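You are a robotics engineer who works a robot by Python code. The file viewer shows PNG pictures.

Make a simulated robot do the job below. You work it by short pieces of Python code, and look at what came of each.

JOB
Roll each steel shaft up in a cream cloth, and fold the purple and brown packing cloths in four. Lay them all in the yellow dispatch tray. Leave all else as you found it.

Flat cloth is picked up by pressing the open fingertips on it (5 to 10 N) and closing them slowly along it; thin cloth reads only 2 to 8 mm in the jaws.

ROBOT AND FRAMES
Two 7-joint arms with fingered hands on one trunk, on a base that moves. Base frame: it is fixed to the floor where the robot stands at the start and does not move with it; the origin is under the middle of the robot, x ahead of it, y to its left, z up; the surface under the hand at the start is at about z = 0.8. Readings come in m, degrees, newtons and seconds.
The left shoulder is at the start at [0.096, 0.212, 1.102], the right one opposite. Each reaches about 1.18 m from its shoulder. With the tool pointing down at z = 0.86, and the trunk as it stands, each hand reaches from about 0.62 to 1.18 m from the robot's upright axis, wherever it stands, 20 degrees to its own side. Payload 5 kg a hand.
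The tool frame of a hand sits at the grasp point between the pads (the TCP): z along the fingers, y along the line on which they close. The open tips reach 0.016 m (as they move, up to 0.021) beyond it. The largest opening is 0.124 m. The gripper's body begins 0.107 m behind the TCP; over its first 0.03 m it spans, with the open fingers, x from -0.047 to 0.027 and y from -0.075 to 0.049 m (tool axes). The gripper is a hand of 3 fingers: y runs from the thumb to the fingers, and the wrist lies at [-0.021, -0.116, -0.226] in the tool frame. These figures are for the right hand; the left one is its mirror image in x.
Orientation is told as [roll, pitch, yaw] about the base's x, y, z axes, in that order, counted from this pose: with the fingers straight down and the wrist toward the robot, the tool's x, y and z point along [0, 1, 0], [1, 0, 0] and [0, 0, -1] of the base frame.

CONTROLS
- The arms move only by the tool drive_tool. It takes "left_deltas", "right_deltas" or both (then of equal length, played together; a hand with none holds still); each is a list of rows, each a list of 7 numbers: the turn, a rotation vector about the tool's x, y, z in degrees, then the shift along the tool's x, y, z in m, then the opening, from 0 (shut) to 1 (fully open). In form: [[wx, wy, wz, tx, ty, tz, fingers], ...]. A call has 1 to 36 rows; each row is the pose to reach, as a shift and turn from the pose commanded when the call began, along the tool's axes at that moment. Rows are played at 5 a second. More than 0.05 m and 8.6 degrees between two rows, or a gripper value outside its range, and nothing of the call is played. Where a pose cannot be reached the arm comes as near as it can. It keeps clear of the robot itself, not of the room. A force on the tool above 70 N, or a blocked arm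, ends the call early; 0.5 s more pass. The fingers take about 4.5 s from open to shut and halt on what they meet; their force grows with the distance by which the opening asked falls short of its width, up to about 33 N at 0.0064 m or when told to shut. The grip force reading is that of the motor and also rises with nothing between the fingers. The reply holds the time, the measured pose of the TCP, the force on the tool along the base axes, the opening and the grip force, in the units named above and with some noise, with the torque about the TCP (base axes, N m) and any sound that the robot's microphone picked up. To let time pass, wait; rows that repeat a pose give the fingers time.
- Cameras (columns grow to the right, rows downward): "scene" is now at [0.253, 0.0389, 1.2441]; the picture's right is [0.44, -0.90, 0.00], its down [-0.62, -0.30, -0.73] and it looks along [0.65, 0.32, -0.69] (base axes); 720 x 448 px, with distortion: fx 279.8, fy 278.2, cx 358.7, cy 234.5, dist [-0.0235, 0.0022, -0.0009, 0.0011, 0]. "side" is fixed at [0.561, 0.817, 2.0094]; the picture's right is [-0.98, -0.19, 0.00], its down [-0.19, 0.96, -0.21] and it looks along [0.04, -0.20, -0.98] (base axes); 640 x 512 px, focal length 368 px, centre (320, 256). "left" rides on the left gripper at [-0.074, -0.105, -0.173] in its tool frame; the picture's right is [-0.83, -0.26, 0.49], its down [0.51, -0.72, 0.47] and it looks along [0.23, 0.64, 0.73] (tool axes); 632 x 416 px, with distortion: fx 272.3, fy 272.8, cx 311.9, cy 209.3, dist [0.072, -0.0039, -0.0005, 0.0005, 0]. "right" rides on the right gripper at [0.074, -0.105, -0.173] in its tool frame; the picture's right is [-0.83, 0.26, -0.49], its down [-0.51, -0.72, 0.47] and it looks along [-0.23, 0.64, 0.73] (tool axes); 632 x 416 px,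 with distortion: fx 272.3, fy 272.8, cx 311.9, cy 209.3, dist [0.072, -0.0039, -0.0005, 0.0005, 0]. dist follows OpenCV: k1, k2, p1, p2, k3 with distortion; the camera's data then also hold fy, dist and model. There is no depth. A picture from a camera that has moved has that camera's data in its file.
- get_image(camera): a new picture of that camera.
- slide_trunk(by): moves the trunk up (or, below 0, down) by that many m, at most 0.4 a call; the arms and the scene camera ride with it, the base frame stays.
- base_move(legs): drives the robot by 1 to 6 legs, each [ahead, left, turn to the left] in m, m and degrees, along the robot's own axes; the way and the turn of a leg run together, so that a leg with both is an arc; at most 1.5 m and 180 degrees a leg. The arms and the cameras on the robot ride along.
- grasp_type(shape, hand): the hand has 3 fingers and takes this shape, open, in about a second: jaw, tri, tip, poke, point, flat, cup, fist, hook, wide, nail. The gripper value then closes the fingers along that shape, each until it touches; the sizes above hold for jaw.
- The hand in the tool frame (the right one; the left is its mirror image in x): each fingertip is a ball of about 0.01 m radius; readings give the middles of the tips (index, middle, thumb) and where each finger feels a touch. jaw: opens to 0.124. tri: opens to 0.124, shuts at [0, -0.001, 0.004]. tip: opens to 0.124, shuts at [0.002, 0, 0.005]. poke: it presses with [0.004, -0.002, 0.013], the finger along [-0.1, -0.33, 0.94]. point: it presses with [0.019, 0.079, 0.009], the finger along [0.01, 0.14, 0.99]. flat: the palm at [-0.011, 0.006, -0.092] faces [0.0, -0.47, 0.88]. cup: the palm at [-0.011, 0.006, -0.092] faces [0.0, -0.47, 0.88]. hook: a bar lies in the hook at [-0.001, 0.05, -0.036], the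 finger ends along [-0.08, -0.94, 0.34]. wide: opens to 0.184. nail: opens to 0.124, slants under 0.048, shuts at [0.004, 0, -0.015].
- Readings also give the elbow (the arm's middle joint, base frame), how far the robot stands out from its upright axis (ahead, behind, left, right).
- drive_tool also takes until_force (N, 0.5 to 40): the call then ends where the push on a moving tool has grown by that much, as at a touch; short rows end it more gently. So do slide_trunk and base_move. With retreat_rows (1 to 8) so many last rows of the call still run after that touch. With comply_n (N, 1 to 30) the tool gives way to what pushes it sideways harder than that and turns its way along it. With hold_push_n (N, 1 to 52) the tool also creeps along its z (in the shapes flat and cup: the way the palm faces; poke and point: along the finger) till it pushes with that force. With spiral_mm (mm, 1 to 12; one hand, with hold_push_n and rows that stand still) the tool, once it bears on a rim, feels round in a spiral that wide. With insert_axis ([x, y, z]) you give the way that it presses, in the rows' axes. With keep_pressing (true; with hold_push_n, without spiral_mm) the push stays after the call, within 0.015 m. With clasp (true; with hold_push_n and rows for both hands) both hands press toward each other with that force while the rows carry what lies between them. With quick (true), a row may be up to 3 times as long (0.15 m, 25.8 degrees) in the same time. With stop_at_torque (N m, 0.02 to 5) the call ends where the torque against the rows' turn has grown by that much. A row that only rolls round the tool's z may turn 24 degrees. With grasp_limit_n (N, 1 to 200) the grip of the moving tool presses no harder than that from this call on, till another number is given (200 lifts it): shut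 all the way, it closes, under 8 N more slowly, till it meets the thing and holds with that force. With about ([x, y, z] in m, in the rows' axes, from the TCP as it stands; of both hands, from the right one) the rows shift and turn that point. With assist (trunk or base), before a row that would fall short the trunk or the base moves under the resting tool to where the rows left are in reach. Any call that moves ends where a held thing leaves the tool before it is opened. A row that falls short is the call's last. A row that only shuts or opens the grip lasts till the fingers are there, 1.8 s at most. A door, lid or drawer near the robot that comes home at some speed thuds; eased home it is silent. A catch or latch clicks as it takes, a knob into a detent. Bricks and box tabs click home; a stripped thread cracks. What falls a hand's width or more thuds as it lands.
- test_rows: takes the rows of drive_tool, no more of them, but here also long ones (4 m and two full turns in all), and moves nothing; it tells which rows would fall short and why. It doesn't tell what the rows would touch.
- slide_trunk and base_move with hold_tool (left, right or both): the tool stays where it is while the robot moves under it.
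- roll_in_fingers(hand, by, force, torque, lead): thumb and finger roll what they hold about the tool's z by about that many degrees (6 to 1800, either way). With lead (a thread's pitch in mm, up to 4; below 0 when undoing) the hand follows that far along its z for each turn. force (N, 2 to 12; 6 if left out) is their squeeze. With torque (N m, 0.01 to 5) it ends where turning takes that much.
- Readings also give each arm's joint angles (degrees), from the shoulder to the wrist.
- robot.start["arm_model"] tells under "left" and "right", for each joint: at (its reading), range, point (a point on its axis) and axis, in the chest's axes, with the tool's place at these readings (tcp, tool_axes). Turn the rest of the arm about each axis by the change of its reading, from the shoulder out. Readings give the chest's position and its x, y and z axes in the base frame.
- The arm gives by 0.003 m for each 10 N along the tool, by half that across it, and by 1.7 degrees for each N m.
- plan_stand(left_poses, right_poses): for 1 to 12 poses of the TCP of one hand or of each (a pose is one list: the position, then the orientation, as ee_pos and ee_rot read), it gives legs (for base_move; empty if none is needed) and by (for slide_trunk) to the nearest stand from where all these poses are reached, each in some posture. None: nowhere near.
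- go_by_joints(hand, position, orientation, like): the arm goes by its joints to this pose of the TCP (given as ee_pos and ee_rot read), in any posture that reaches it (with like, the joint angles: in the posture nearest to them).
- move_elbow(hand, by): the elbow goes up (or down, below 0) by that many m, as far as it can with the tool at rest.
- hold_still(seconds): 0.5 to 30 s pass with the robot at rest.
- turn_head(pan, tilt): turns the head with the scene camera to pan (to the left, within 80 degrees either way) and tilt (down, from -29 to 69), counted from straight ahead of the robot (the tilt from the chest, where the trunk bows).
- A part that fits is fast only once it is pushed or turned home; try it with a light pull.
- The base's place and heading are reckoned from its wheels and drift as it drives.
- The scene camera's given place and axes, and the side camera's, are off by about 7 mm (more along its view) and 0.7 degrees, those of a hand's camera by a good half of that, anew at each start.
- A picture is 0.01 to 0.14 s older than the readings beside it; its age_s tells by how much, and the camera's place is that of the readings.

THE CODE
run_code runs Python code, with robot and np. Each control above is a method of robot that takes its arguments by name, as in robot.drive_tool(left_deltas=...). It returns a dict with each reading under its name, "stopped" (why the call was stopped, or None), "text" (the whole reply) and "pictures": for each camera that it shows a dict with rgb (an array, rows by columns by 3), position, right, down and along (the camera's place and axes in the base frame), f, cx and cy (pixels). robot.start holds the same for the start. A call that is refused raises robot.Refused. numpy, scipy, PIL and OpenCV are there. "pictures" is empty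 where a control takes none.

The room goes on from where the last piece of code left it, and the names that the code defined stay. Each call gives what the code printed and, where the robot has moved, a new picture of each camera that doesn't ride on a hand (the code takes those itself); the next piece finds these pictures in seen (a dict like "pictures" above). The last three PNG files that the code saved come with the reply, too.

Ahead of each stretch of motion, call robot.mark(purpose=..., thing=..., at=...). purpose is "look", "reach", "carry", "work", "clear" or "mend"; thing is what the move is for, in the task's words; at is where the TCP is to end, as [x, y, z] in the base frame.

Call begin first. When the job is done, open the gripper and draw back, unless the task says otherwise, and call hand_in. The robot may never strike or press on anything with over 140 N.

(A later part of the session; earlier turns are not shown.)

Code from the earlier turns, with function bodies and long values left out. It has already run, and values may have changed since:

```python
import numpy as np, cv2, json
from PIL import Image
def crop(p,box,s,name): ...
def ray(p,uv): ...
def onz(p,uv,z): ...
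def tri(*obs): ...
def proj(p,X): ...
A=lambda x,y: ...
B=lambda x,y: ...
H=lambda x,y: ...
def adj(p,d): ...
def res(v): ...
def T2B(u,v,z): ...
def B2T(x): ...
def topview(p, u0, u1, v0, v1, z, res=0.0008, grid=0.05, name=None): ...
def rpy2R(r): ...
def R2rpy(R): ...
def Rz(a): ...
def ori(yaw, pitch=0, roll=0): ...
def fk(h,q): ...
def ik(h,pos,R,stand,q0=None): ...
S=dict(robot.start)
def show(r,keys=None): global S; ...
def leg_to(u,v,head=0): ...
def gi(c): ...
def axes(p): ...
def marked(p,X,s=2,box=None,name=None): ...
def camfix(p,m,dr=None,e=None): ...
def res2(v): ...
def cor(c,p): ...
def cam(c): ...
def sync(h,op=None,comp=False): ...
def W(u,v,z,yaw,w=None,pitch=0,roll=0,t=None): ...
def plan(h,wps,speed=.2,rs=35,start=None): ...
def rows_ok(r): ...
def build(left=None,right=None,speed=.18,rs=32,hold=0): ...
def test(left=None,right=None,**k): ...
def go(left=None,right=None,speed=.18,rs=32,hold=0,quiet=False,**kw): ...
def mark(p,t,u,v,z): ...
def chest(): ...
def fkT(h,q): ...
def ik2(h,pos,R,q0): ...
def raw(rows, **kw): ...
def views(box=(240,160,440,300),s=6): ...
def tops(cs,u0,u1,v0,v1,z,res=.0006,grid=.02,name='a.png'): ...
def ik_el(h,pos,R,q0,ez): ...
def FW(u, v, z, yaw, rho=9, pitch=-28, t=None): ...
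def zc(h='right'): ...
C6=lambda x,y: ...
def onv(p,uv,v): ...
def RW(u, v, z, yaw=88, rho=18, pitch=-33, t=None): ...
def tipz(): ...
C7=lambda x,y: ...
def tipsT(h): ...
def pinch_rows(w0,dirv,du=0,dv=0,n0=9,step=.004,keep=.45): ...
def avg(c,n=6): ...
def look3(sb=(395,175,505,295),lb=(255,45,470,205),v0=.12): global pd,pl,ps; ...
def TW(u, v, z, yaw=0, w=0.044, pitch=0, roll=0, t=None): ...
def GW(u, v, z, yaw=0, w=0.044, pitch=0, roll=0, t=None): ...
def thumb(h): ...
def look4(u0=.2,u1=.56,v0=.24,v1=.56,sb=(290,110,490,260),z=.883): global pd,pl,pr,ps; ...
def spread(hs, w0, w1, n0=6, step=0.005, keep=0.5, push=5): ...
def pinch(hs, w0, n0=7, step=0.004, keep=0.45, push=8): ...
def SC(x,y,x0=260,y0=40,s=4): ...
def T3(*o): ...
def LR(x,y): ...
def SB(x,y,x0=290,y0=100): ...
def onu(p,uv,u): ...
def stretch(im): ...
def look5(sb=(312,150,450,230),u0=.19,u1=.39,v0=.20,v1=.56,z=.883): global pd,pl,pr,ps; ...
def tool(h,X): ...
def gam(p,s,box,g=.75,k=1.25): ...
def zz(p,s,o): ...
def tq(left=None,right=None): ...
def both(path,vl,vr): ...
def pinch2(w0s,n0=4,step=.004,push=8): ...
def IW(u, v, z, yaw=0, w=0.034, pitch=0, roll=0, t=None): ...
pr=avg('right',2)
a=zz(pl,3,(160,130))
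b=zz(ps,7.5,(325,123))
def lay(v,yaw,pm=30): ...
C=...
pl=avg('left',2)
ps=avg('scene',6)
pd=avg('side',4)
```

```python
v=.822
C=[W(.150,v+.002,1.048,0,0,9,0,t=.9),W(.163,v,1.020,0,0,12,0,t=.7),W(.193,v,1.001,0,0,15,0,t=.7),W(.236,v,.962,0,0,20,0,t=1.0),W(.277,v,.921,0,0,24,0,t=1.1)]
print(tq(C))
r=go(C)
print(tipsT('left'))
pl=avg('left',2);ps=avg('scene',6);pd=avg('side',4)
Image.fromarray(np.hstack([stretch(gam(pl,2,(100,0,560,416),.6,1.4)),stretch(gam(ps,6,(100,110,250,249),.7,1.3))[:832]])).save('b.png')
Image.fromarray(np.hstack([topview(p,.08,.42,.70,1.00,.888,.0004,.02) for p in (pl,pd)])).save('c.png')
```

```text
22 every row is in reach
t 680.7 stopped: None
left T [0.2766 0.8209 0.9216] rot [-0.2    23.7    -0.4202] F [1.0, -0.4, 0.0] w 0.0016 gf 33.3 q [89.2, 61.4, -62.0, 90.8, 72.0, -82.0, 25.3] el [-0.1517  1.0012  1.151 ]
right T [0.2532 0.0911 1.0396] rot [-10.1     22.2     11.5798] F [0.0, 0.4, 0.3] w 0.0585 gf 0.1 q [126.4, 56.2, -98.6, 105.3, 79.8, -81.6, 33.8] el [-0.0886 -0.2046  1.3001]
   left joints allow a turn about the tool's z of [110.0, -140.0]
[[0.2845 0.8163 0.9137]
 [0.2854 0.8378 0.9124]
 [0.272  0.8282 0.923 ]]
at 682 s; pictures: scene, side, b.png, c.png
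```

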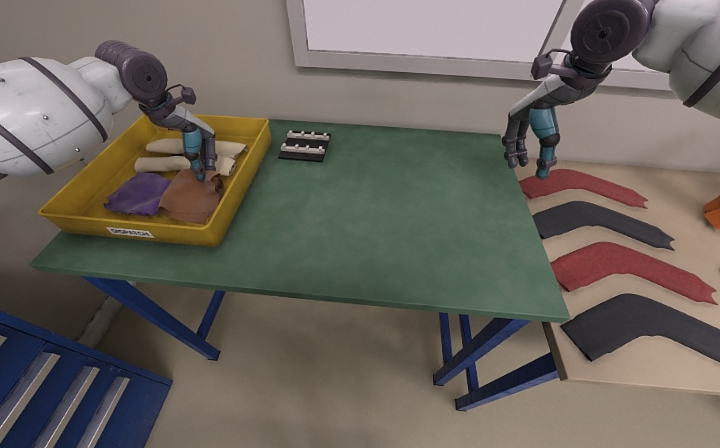

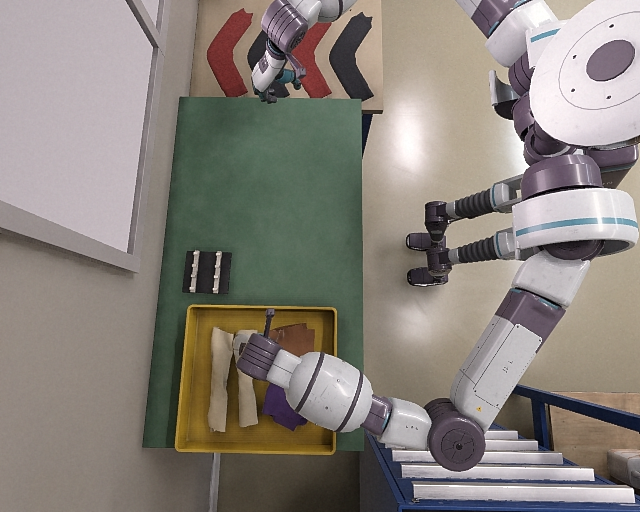

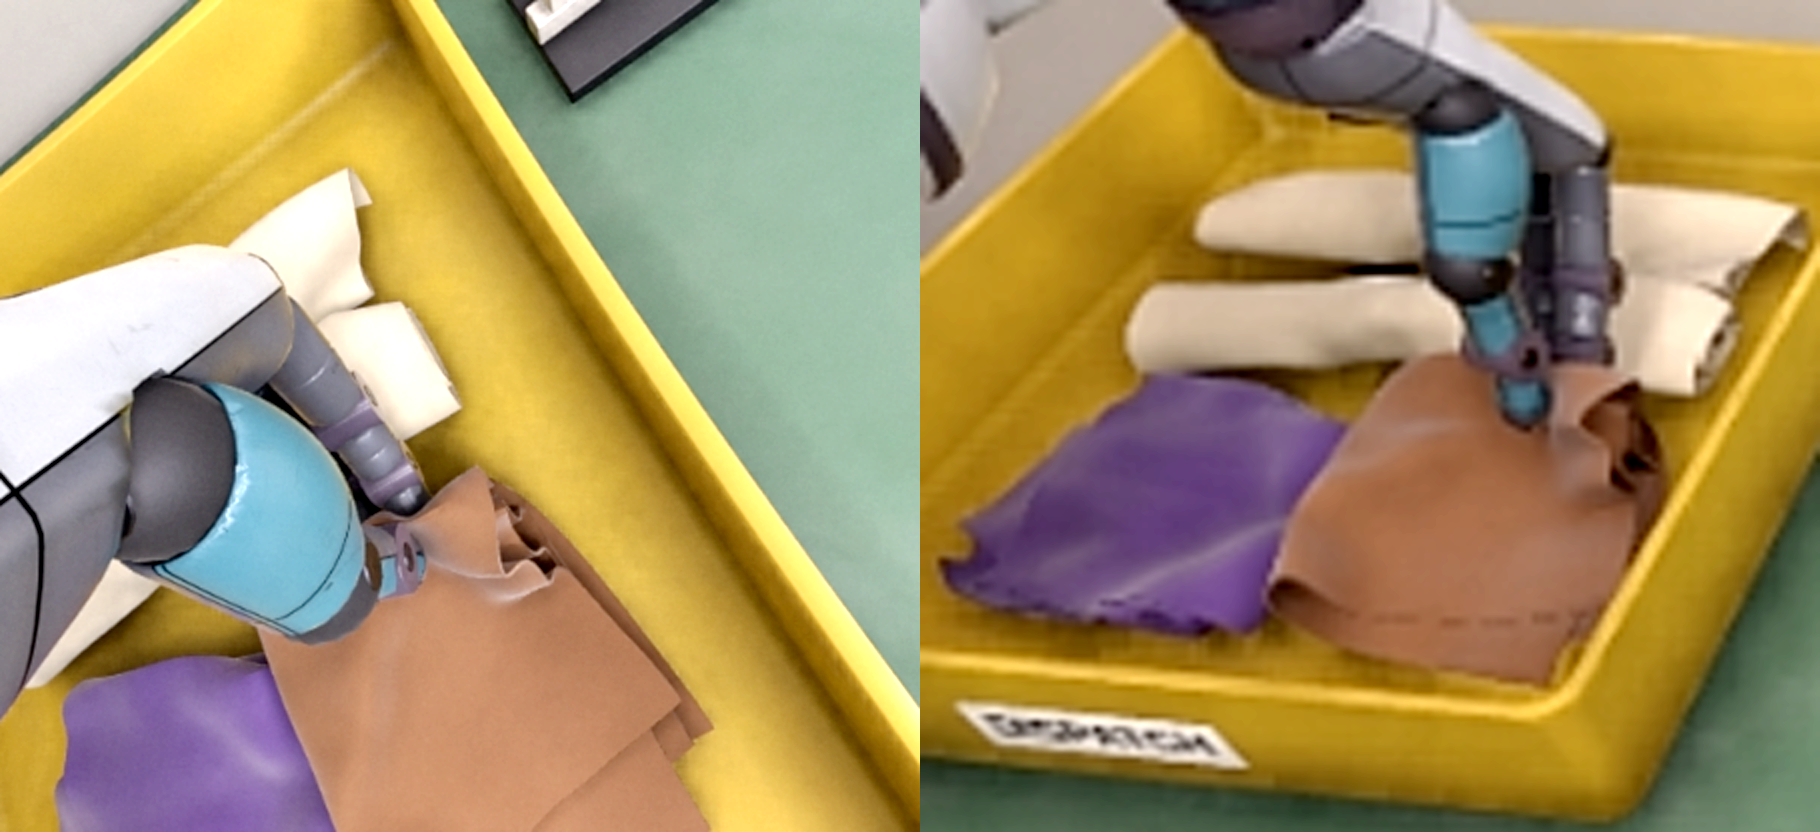

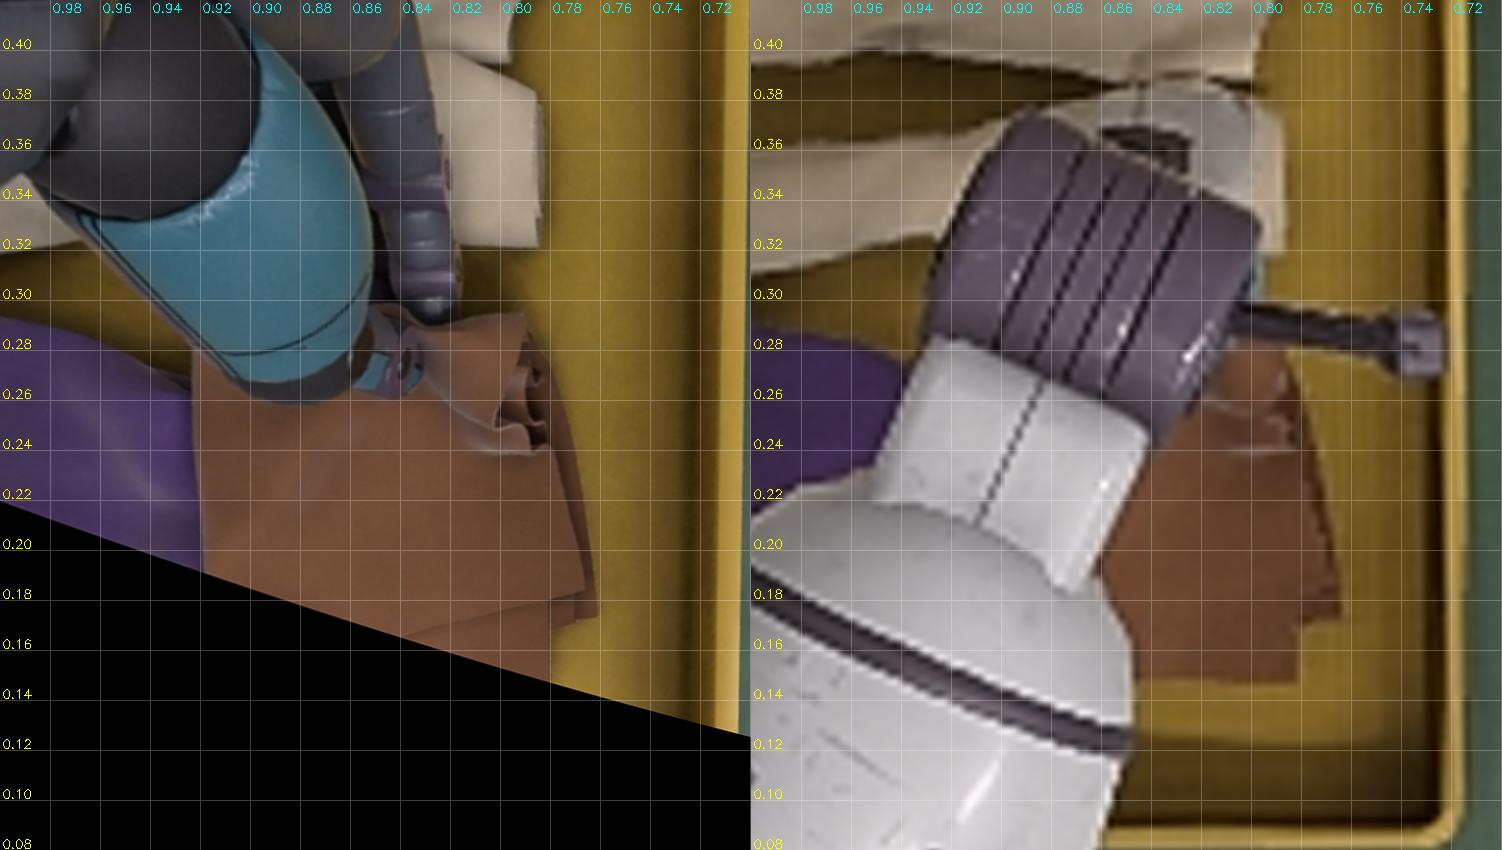

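```python
C=[W(.284,.813,.912,0,0,25,0,t=.7)]
r=go(C,quiet=True)
mark('clear','brown packing cloth',.29,.813,.96)
C=[GW(.293,.813,.9035,0,.028,26,t=1.2),GW(.304,.813,.922,0,.036,22,t=.7),GW(.318,.813,.950,0,.036,14,t=.7)]
r=go(C)
print(tipsT('left'))
pl=avg('left',2);ps=avg('scene',6);pd=avg('side',4)
Image.fromarray(np.hstack([stretch(gam(pl,2,(100,0,560,416),.6,1.4)),stretch(gam(ps,6,(100,110,250,249),.7,1.3))[:832]])).save('b.png')
Image.fromarray(np.hstack([topview(p,.08,.42,.70,1.00,.888,.0004,.02) for p in (pl,pd)])).save('c.png')
```

```text
t 690.0 stopped: None
left T [0.2913 0.8122 0.9628] rot [-0.4    14.2    -0.5202] F [1.1, -0.5, -0.1] w 0.0319 gf 0.0 q [89.4, 64.1, -60.0, 96.4, 68.9, -76.5, 28.5] el [-0.1691  1.0124  1.1631]
right T [0.2532 0.0909 1.0395] rot [-10.1     22.2     11.5798] F [-0.1, 0.2, -0.3] w 0.0585 gf 0.1 q [126.3, 56.2, -98.6, 105.3, 79.7, -81.6, 33.8] el [-0.0886 -0.2045  1.301 ]
   left joints allow a turn about the tool's z of [160.0, -160.0]
[[0.3165 0.8039 0.9518]
 [0.3174 0.828  0.9509]
 [0.2632 0.8137 0.9663]]
at 690 s; pictures: scene, side, b.png, c.png
```

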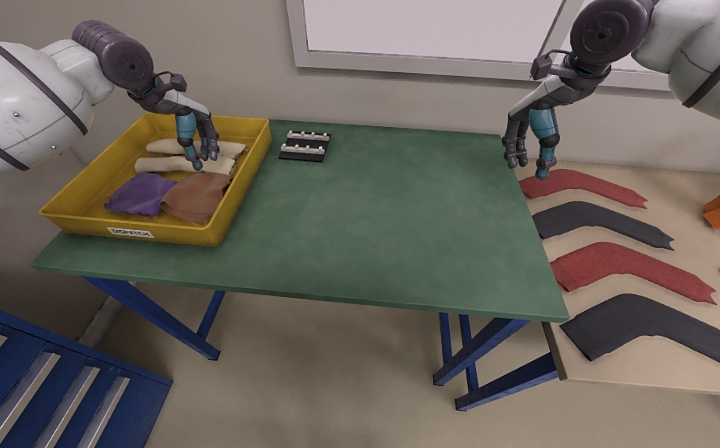

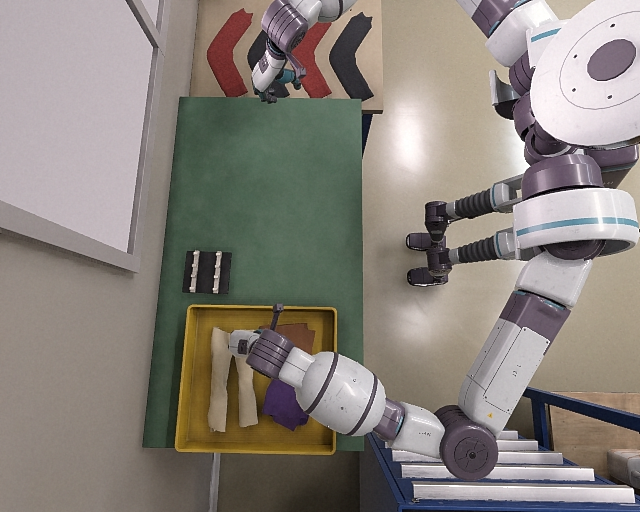

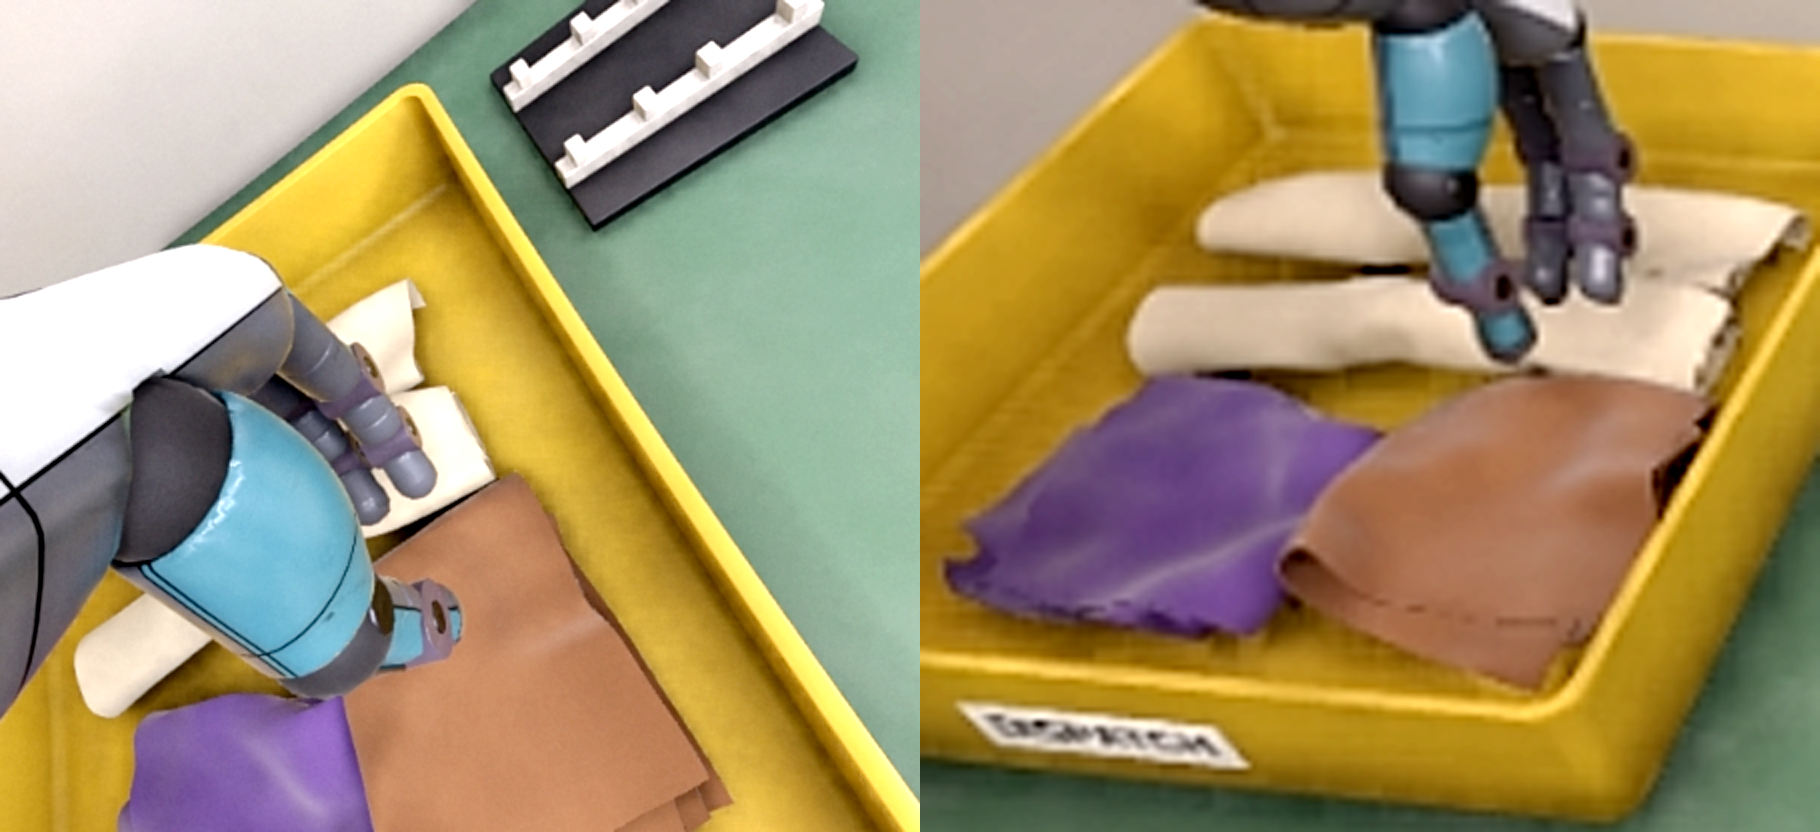

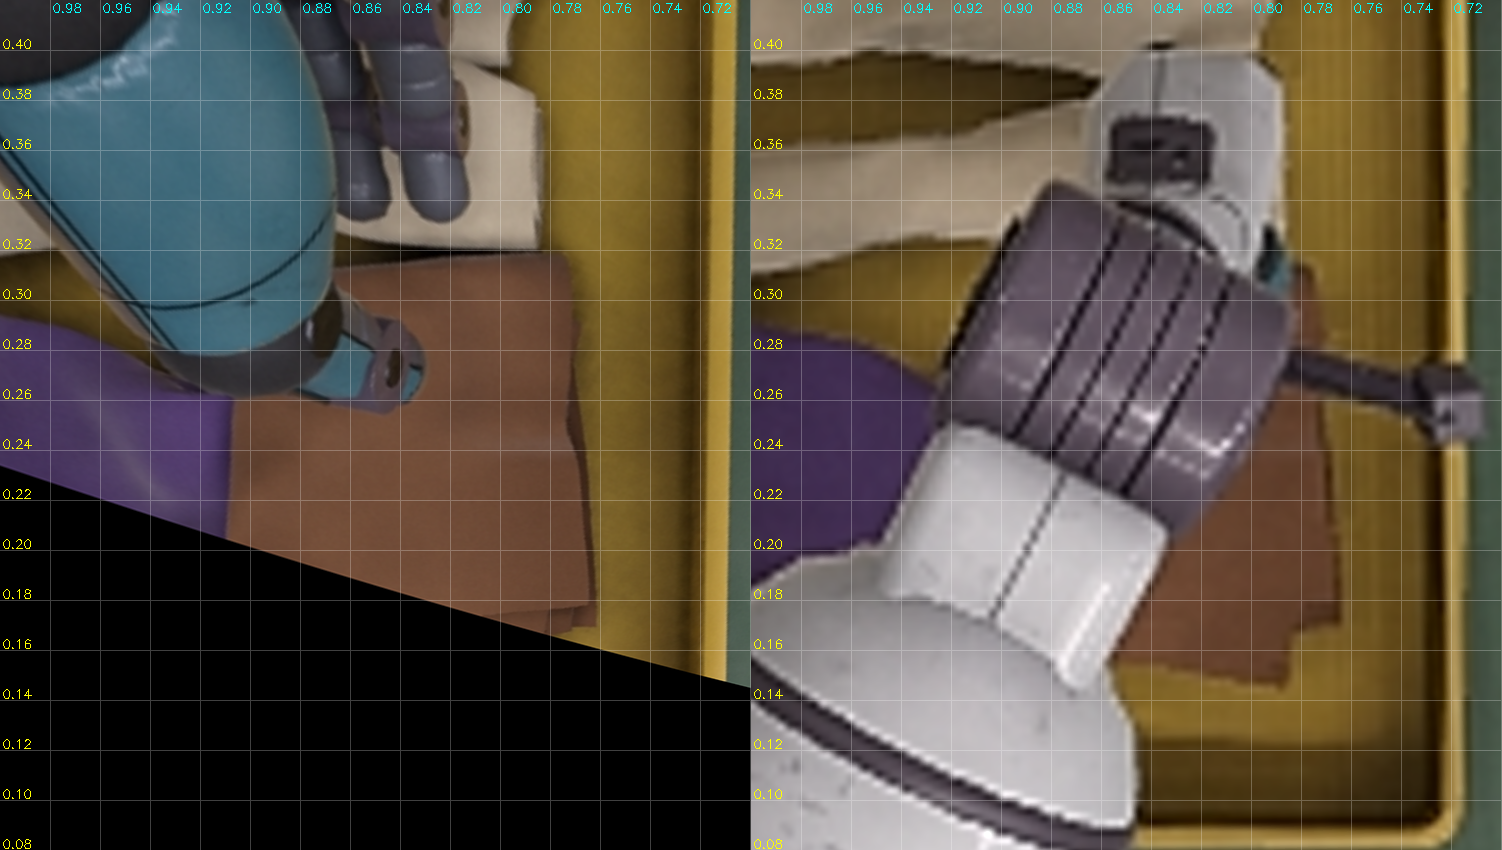

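```python
mark('clear','brown packing cloth',.20,.72,1.10)
C=[W(.27,.80,1.02,-8,.065,6,0,t=1.0),W(.20,.72,1.10,-15,.10,0,0,t=1.4)]
print(tq(C))
r=go(C)
pl=avg('left',4);ps=avg('scene',8);pd=avg('side',8)
Image.fromarray(gam(pl,2.4,(0,0,632,416),.8,1.2)).save('a.png')
Image.fromarray(stretch(gam(ps,7,(70,110,280,249),.7,1.3))).save('b.png')
Image.fromarray(topview(pd,.08,.52,.70,1.12,.89,.0004,.02)).save('c.png')
```

```text
12 every row is in reach
t 692.8 stopped: None
left T [0.1992 0.7205 1.1015] rot [  0.2     -0.1    -15.1202] F [0.5, -0.5, -0.1] w 0.0851 gf 0.1 q [92.5, 73.9, -53.3, 121.2, 73.3, -73.0, 30.2] el [-0.2329  1.0473  1.209 ]
right T [0.2532 0.0907 1.0395] rot [-10.1     22.2     11.5798] F [0.0, 0.0, -0.1] w 0.0585 gf 0.0 q [126.3, 56.2, -98.6, 105.3, 79.7, -81.6, 33.8] el [-0.0886 -0.2045  1.301 ]
   left joints allow a turn about the tool's z of [200.0, -140.0]
at 693 s; pictures: scene, side, a.png, b.png, c.png
```

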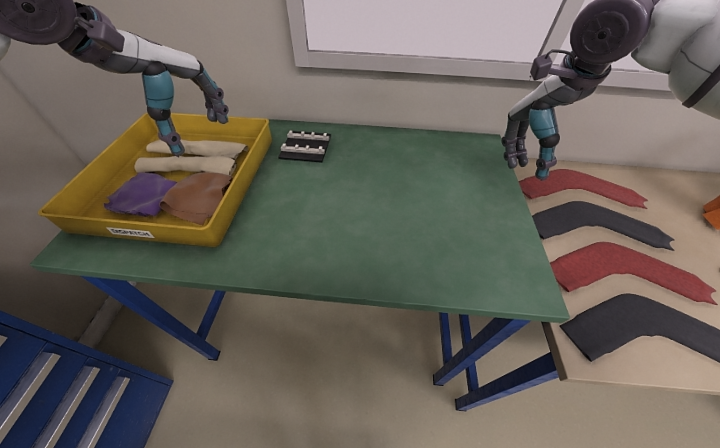

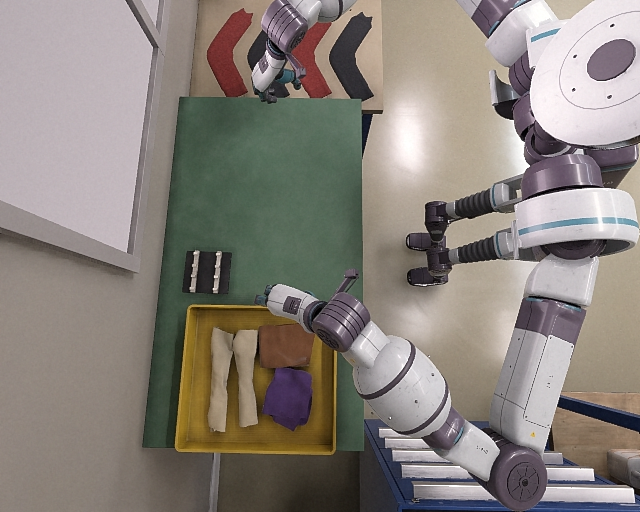

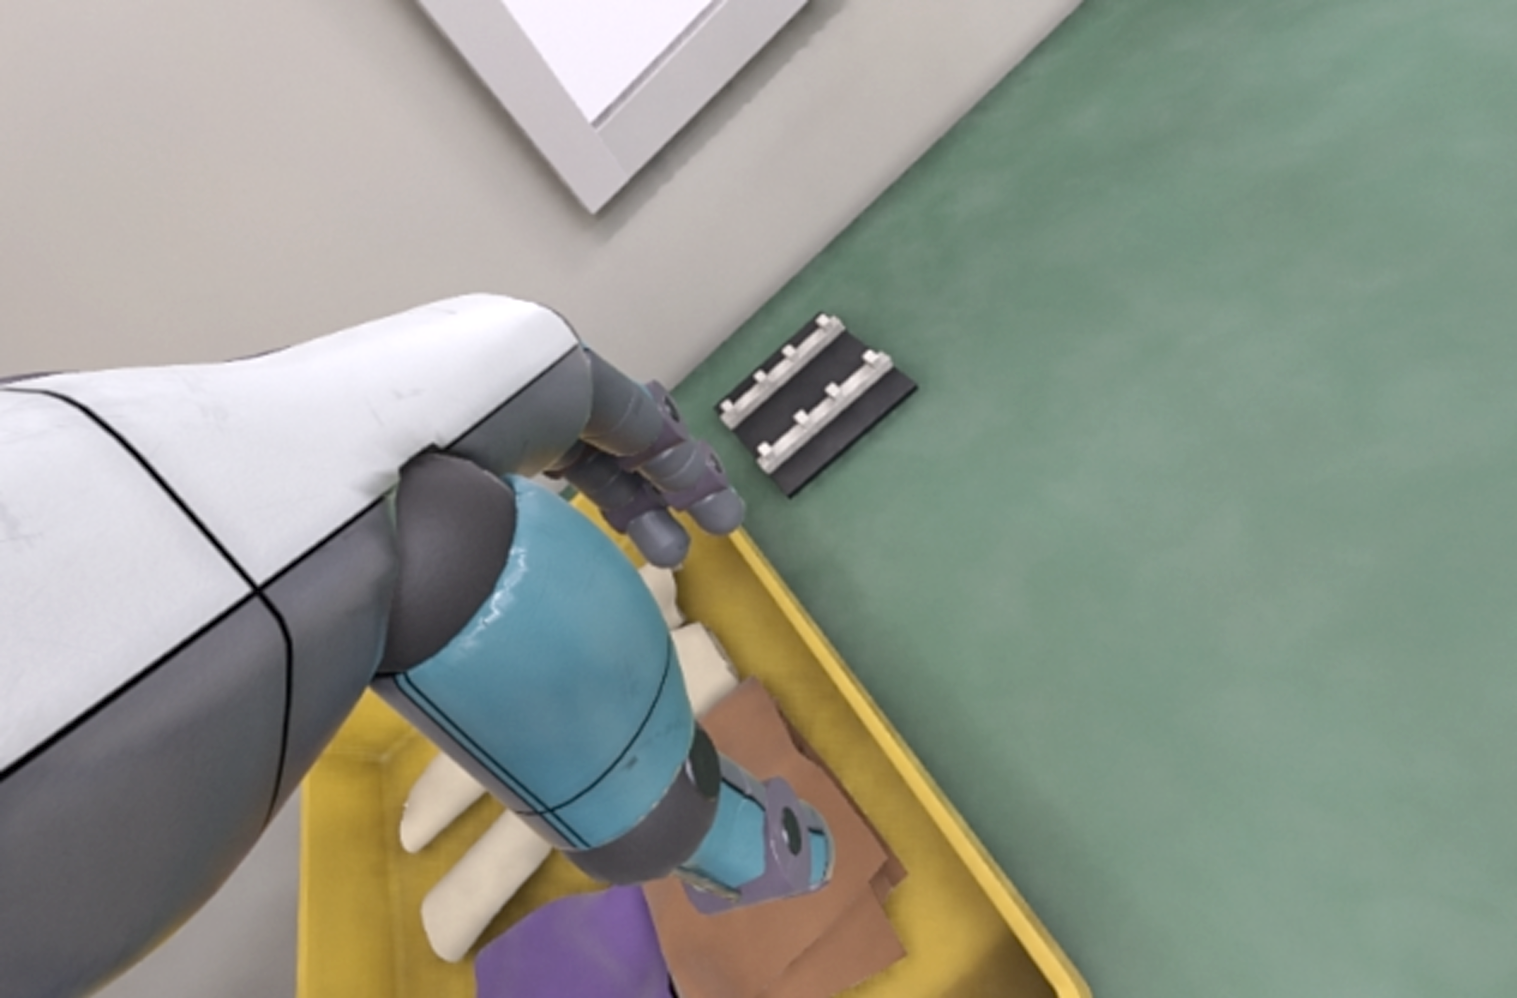

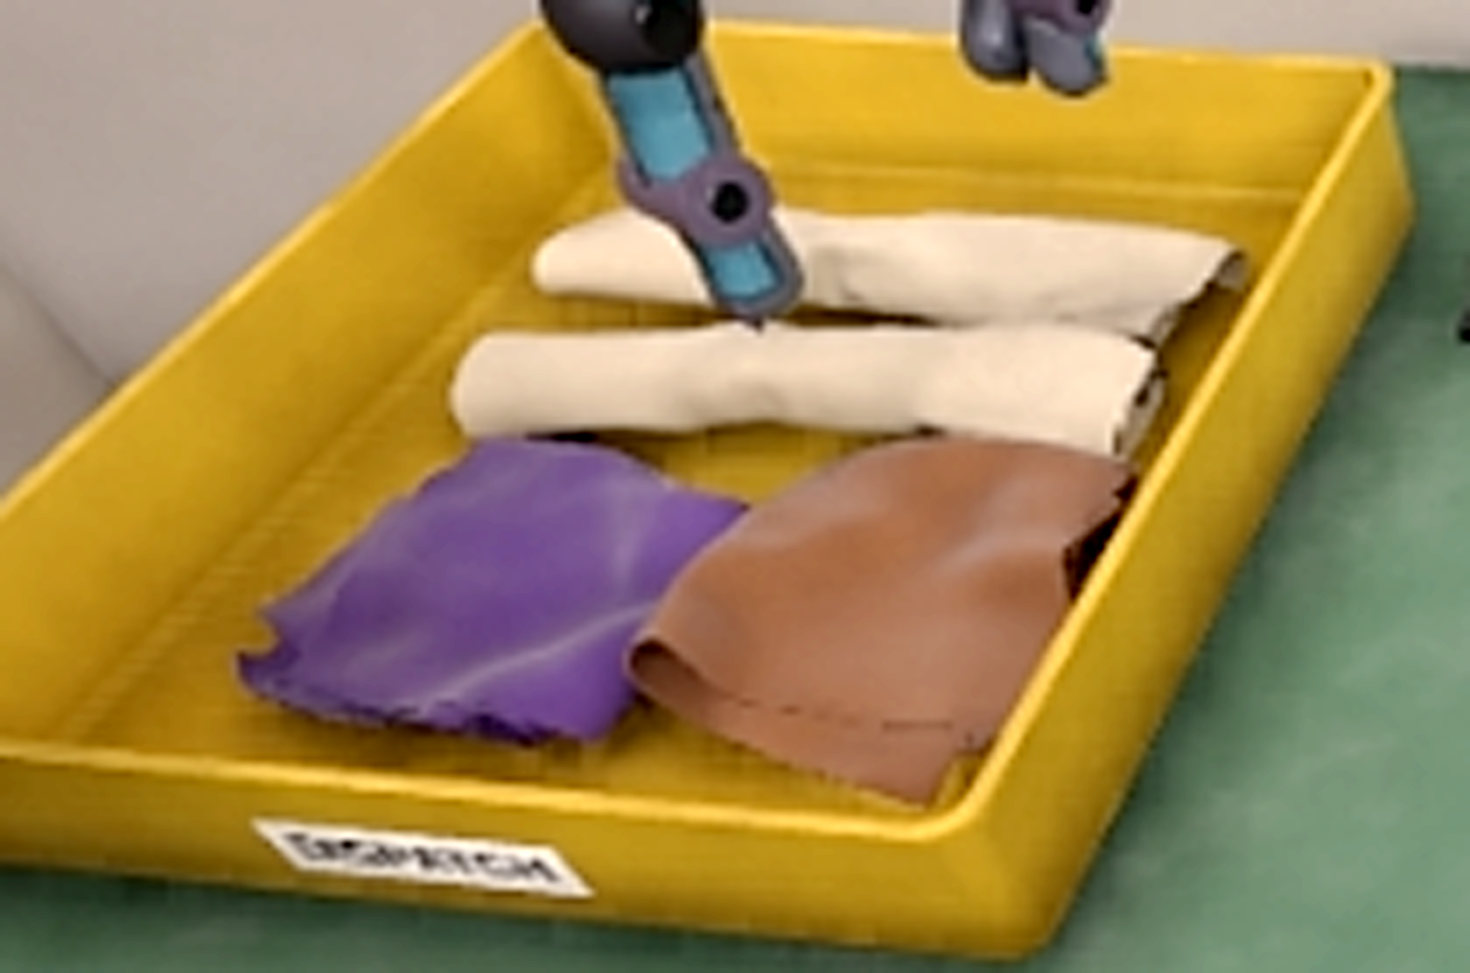

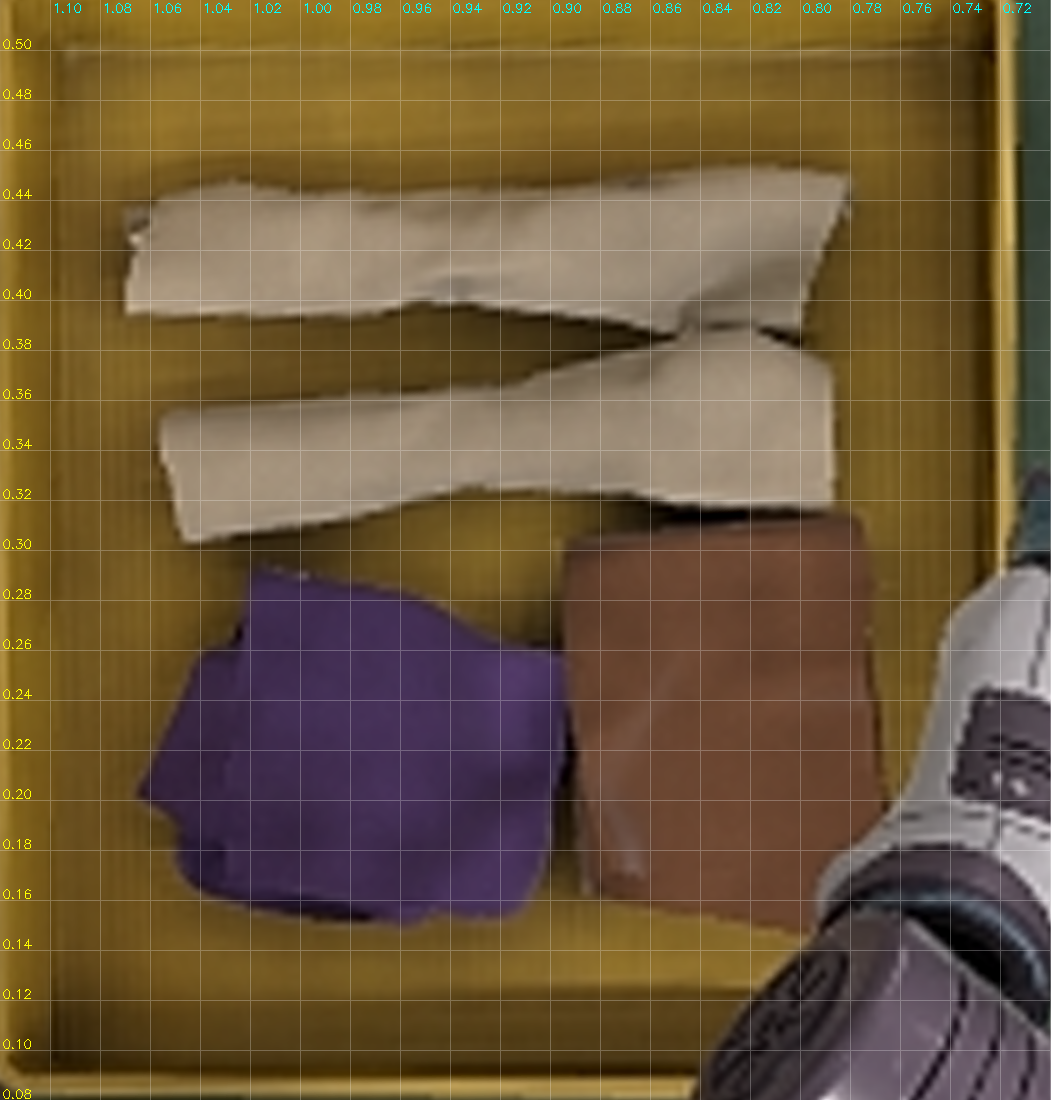

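```python
pd=avg('side',24);ps=avg('scene',24)
def enh(im,lo=1,hi=99.5):
    g=im.astype(float).mean(2)
    return g
tv=topview(pd,.12,.32,.86,1.10,.892,.00025,0)
hsv=cv2.cvtColor(tv,cv2.COLOR_RGB2HSV)
m=(hsv[...,0]>115)&(hsv[...,0]<155)&(hsv[...,1]>50)
print('purple area',m.sum()*.00025**2)
g=tv[...,2].astype(float);lo,hi=np.percentile(g[m],[.5,99.7]);a=np.clip((g-lo)/(hi-lo),0,1)*255
a=np.dstack([a]*3).astype(np.uint8);a[~m]=tv[~m]
Image.fromarray(a).save('a.png')
im=marked(ps,None,14,(98,165,185,222));hs=cv2.cvtColor(im,cv2.COLOR_RGB2HSV);mm=(hs[...,0]>115)&(hs[...,0]<155)&(hs[...,1]>50)
g=im[...,2].astype(float);lo,hi=np.percentile(g[mm],[.3,99.7]);a=np.dstack([np.clip((g-lo)/(hi-lo),0,1)*255]*3).astype(np.uint8);a[~mm]=im[~mm]
Image.fromarray(a).save('b.png')
cnt=max(cv2.findContours(m.astype(np.uint8),cv2.RETR_EXTERNAL,cv2.CHAIN_APPROX_SIMPLE)[0],key=cv2.contourArea)
rc=cv2.minAreaRect(cnt);print('rect',np.array(rc[1])*.00025,'hull',cv2.contourArea(cv2.convexHull(cnt))*.00025**2)
p0s=robot.start['pictures']['side']
Image.fromarray(np.hstack([topview(p0s,-.05,.66,-.3,1.16,.885,.0012,.1),]) ).save('c.png')
```

```text
purple area 0.0174775625
rect [0.1603 0.132 ] hull 0.01806371875
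at 693 s; pictures: a.png, b.png, c.png
```

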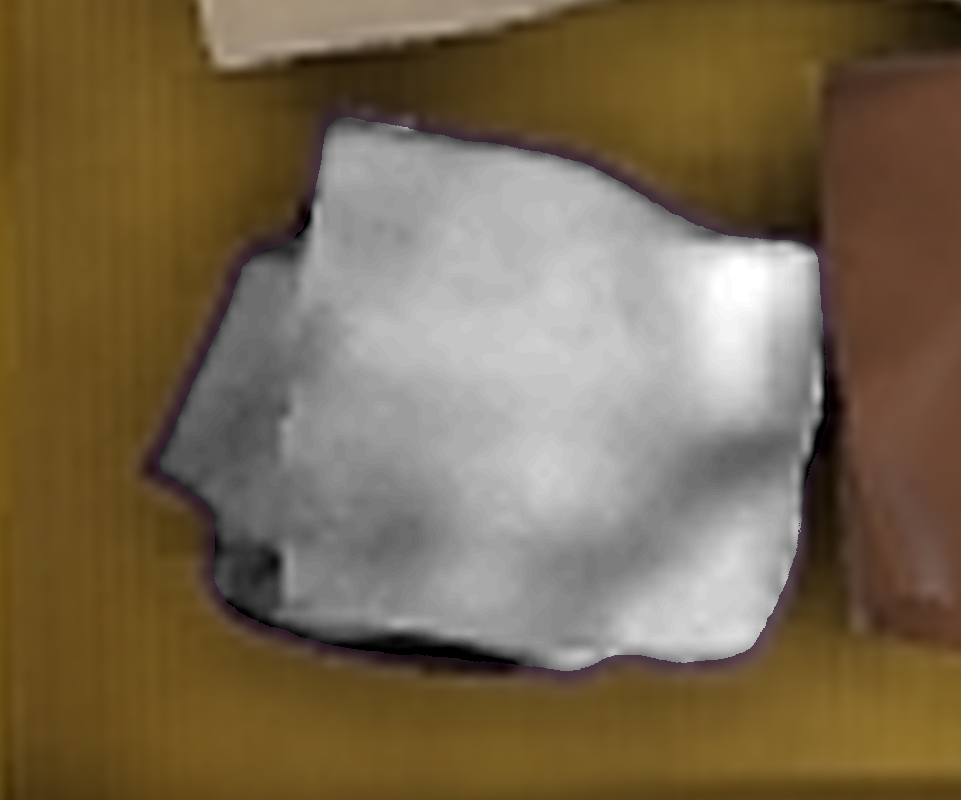

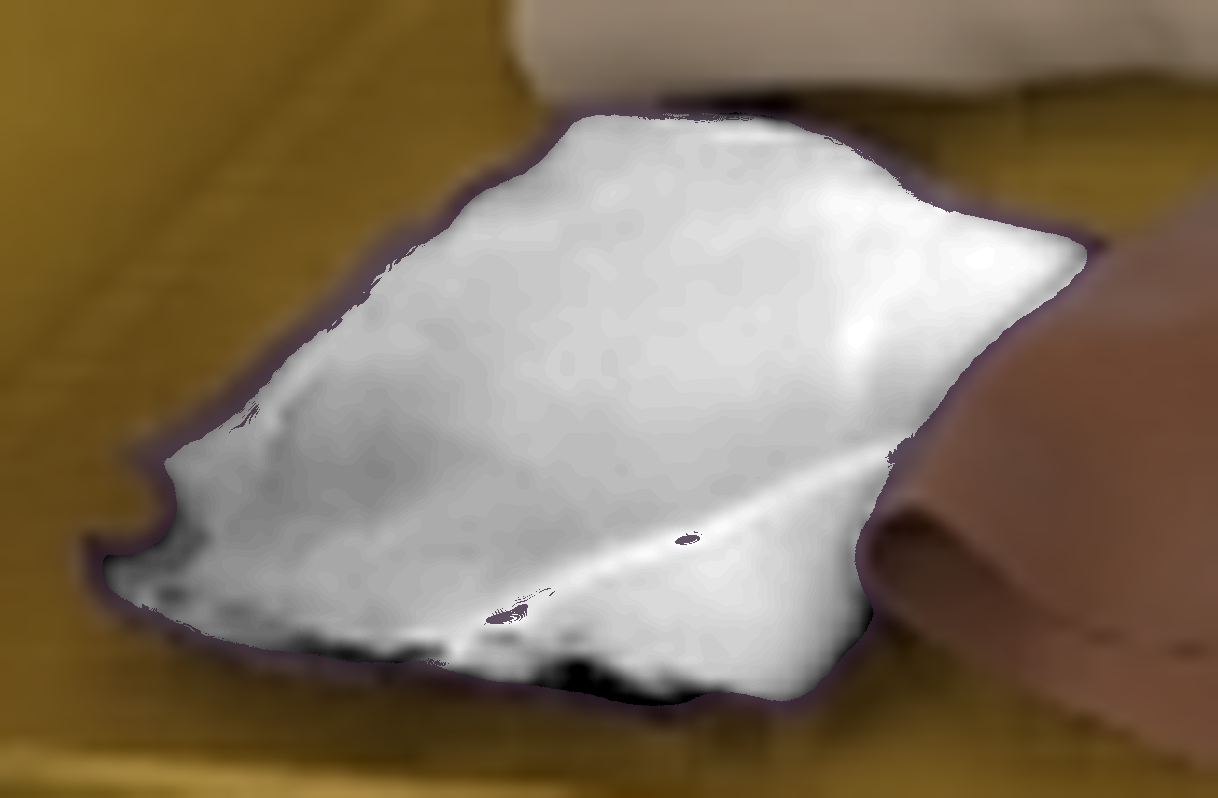

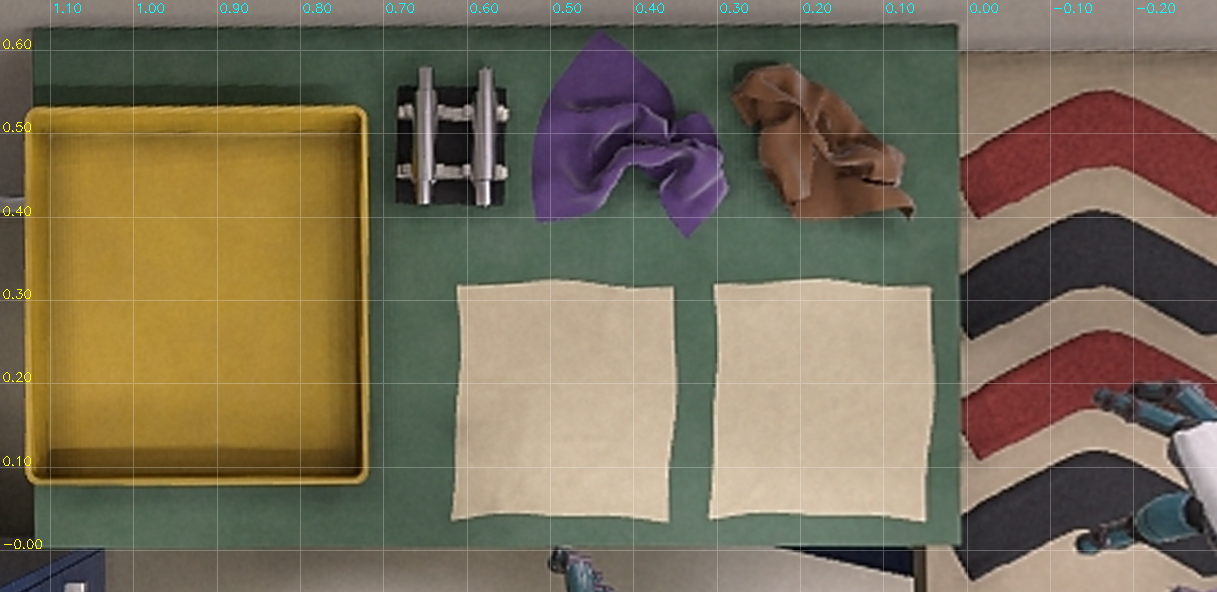

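```python
C=[W(.205,.90,1.085,-20,.06,-5,0,t=1.4),W(.205,1.06,1.04,-24,.035,-10,0,t=1.3),W(.208,1.09,1.008,-25,.03,-12,0,t=.8)]
print(tq(C))
```

```text
18 every row is in reach
at 693 s; pictures: scene, side
```

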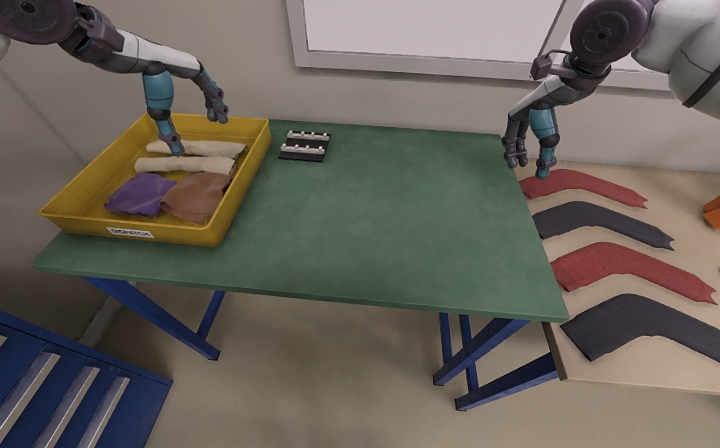

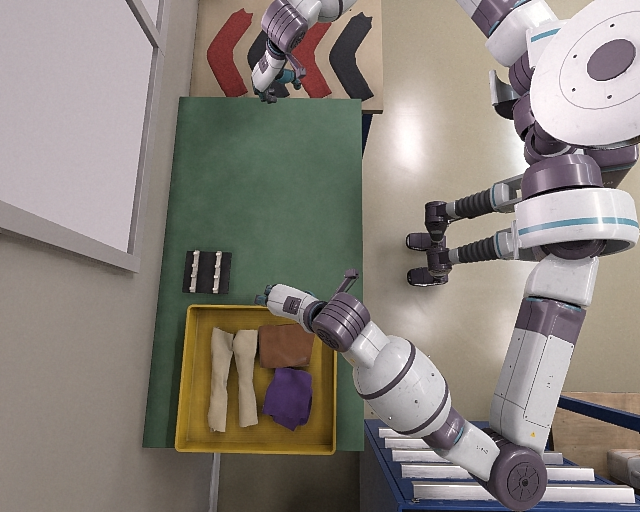

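```python
p0s=robot.start['pictures']['side'];p0c=robot.start['pictures']['scene']
print('floor corner side',B2T(onz(p0s,(364,420),0)),'scene',B2T(onz(ps,(171,379),0)))
Image.fromarray(np.hstack([marked(p0s,None,2,(320,300,640,512)),marked(p0c,None,424/448,(0,0,720,448))[:424]])).save('a.png')
c=B2T(onz(p0s,(364,420),0))
for z in (0,.3,.6,.8,.9,1.0,1.1):
    print(z,proj(p0s,np.array([T2B(c[0],c[1],z)])),proj(ps,np.array([T2B(c[0],c[1],z)])))
print(B2T(np.array([.096,.212,1.1])),S['left_elbow'] if 'left_elbow' in S else [k for k in S if 'elbow' in k])
```

```text
floor corner side [-0.1006  1.2244  0.    ] scene [-0.0735  1.2392  0.    ]
0 [[364.0039 420.0043]] [[171.1865 385.9537]]
0.3 [[372.1598 435.8643]] [[128.2776 370.7552]]
0.6 [[384.0268 458.9409]] [[ 59.6158 345.9644]]
0.8 [[395.4745 481.202 ]] [[-14.5596 318.689 ]]
0.9 [[402.8841 495.6107]] [[-67.513 299.078]]
1.0 [[411.907  513.1565]] [[-138.7839  272.8633]]
1.1 [[423.1343 534.9891]] [[-243.4781  235.8688]]
[-0.4324  0.2884  1.1   ] [0.159, 0.9941, 1.209]
at 693 s; pictures: a.png
```

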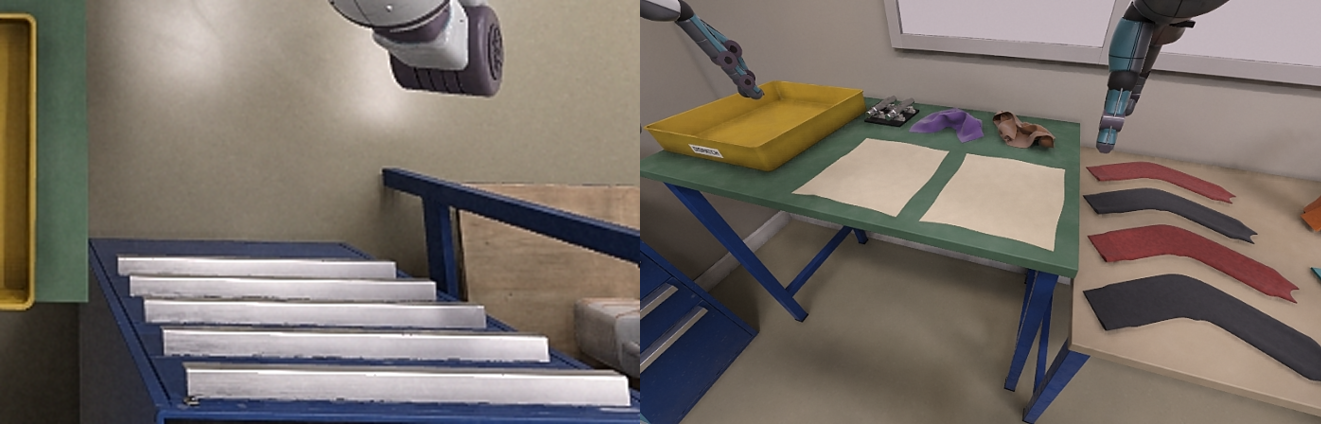

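```python
mark('look','purple packing cloth',.208,1.09,1.008)
r=go(C)
pl=avg('left',6)
Image.fromarray(gam(pl,2.4,(0,0,632,416),.7,1.3)).save('a.png')
Image.fromarray(gam(pl,5,(300,120,600,380),.6,1.5)).save('b.png')
Image.fromarray(stretch(topview(pl,.12,.32,.86,1.10,.89,.00025,.02))).save('c.png')
```

```text
t 697.0 stopped: None
left T [0.2089 1.09   1.0075] rot [ -0.4    -12.     -24.9202] F [-0.1, -0.6, 0.0] w 0.0301 gf 0.2 q [75.7, 90.2, -55.9, 81.4, 127.2, -46.5, -50.5] el [-0.3545  1.073   1.25  ]
right T [0.2534 0.0911 1.0395] rot [-10.1     22.2     11.5798] F [0.1, 0.1, 0.1] w 0.0585 gf 0.1 q [126.3, 56.2, -98.6, 105.3, 79.7, -81.6, 33.8] el [-0.0886 -0.2045  1.301 ]
   left joints allow a turn about the tool's z of [130.0, -200.0]
at 697 s; pictures: scene, side, a.png, b.png, c.png
```

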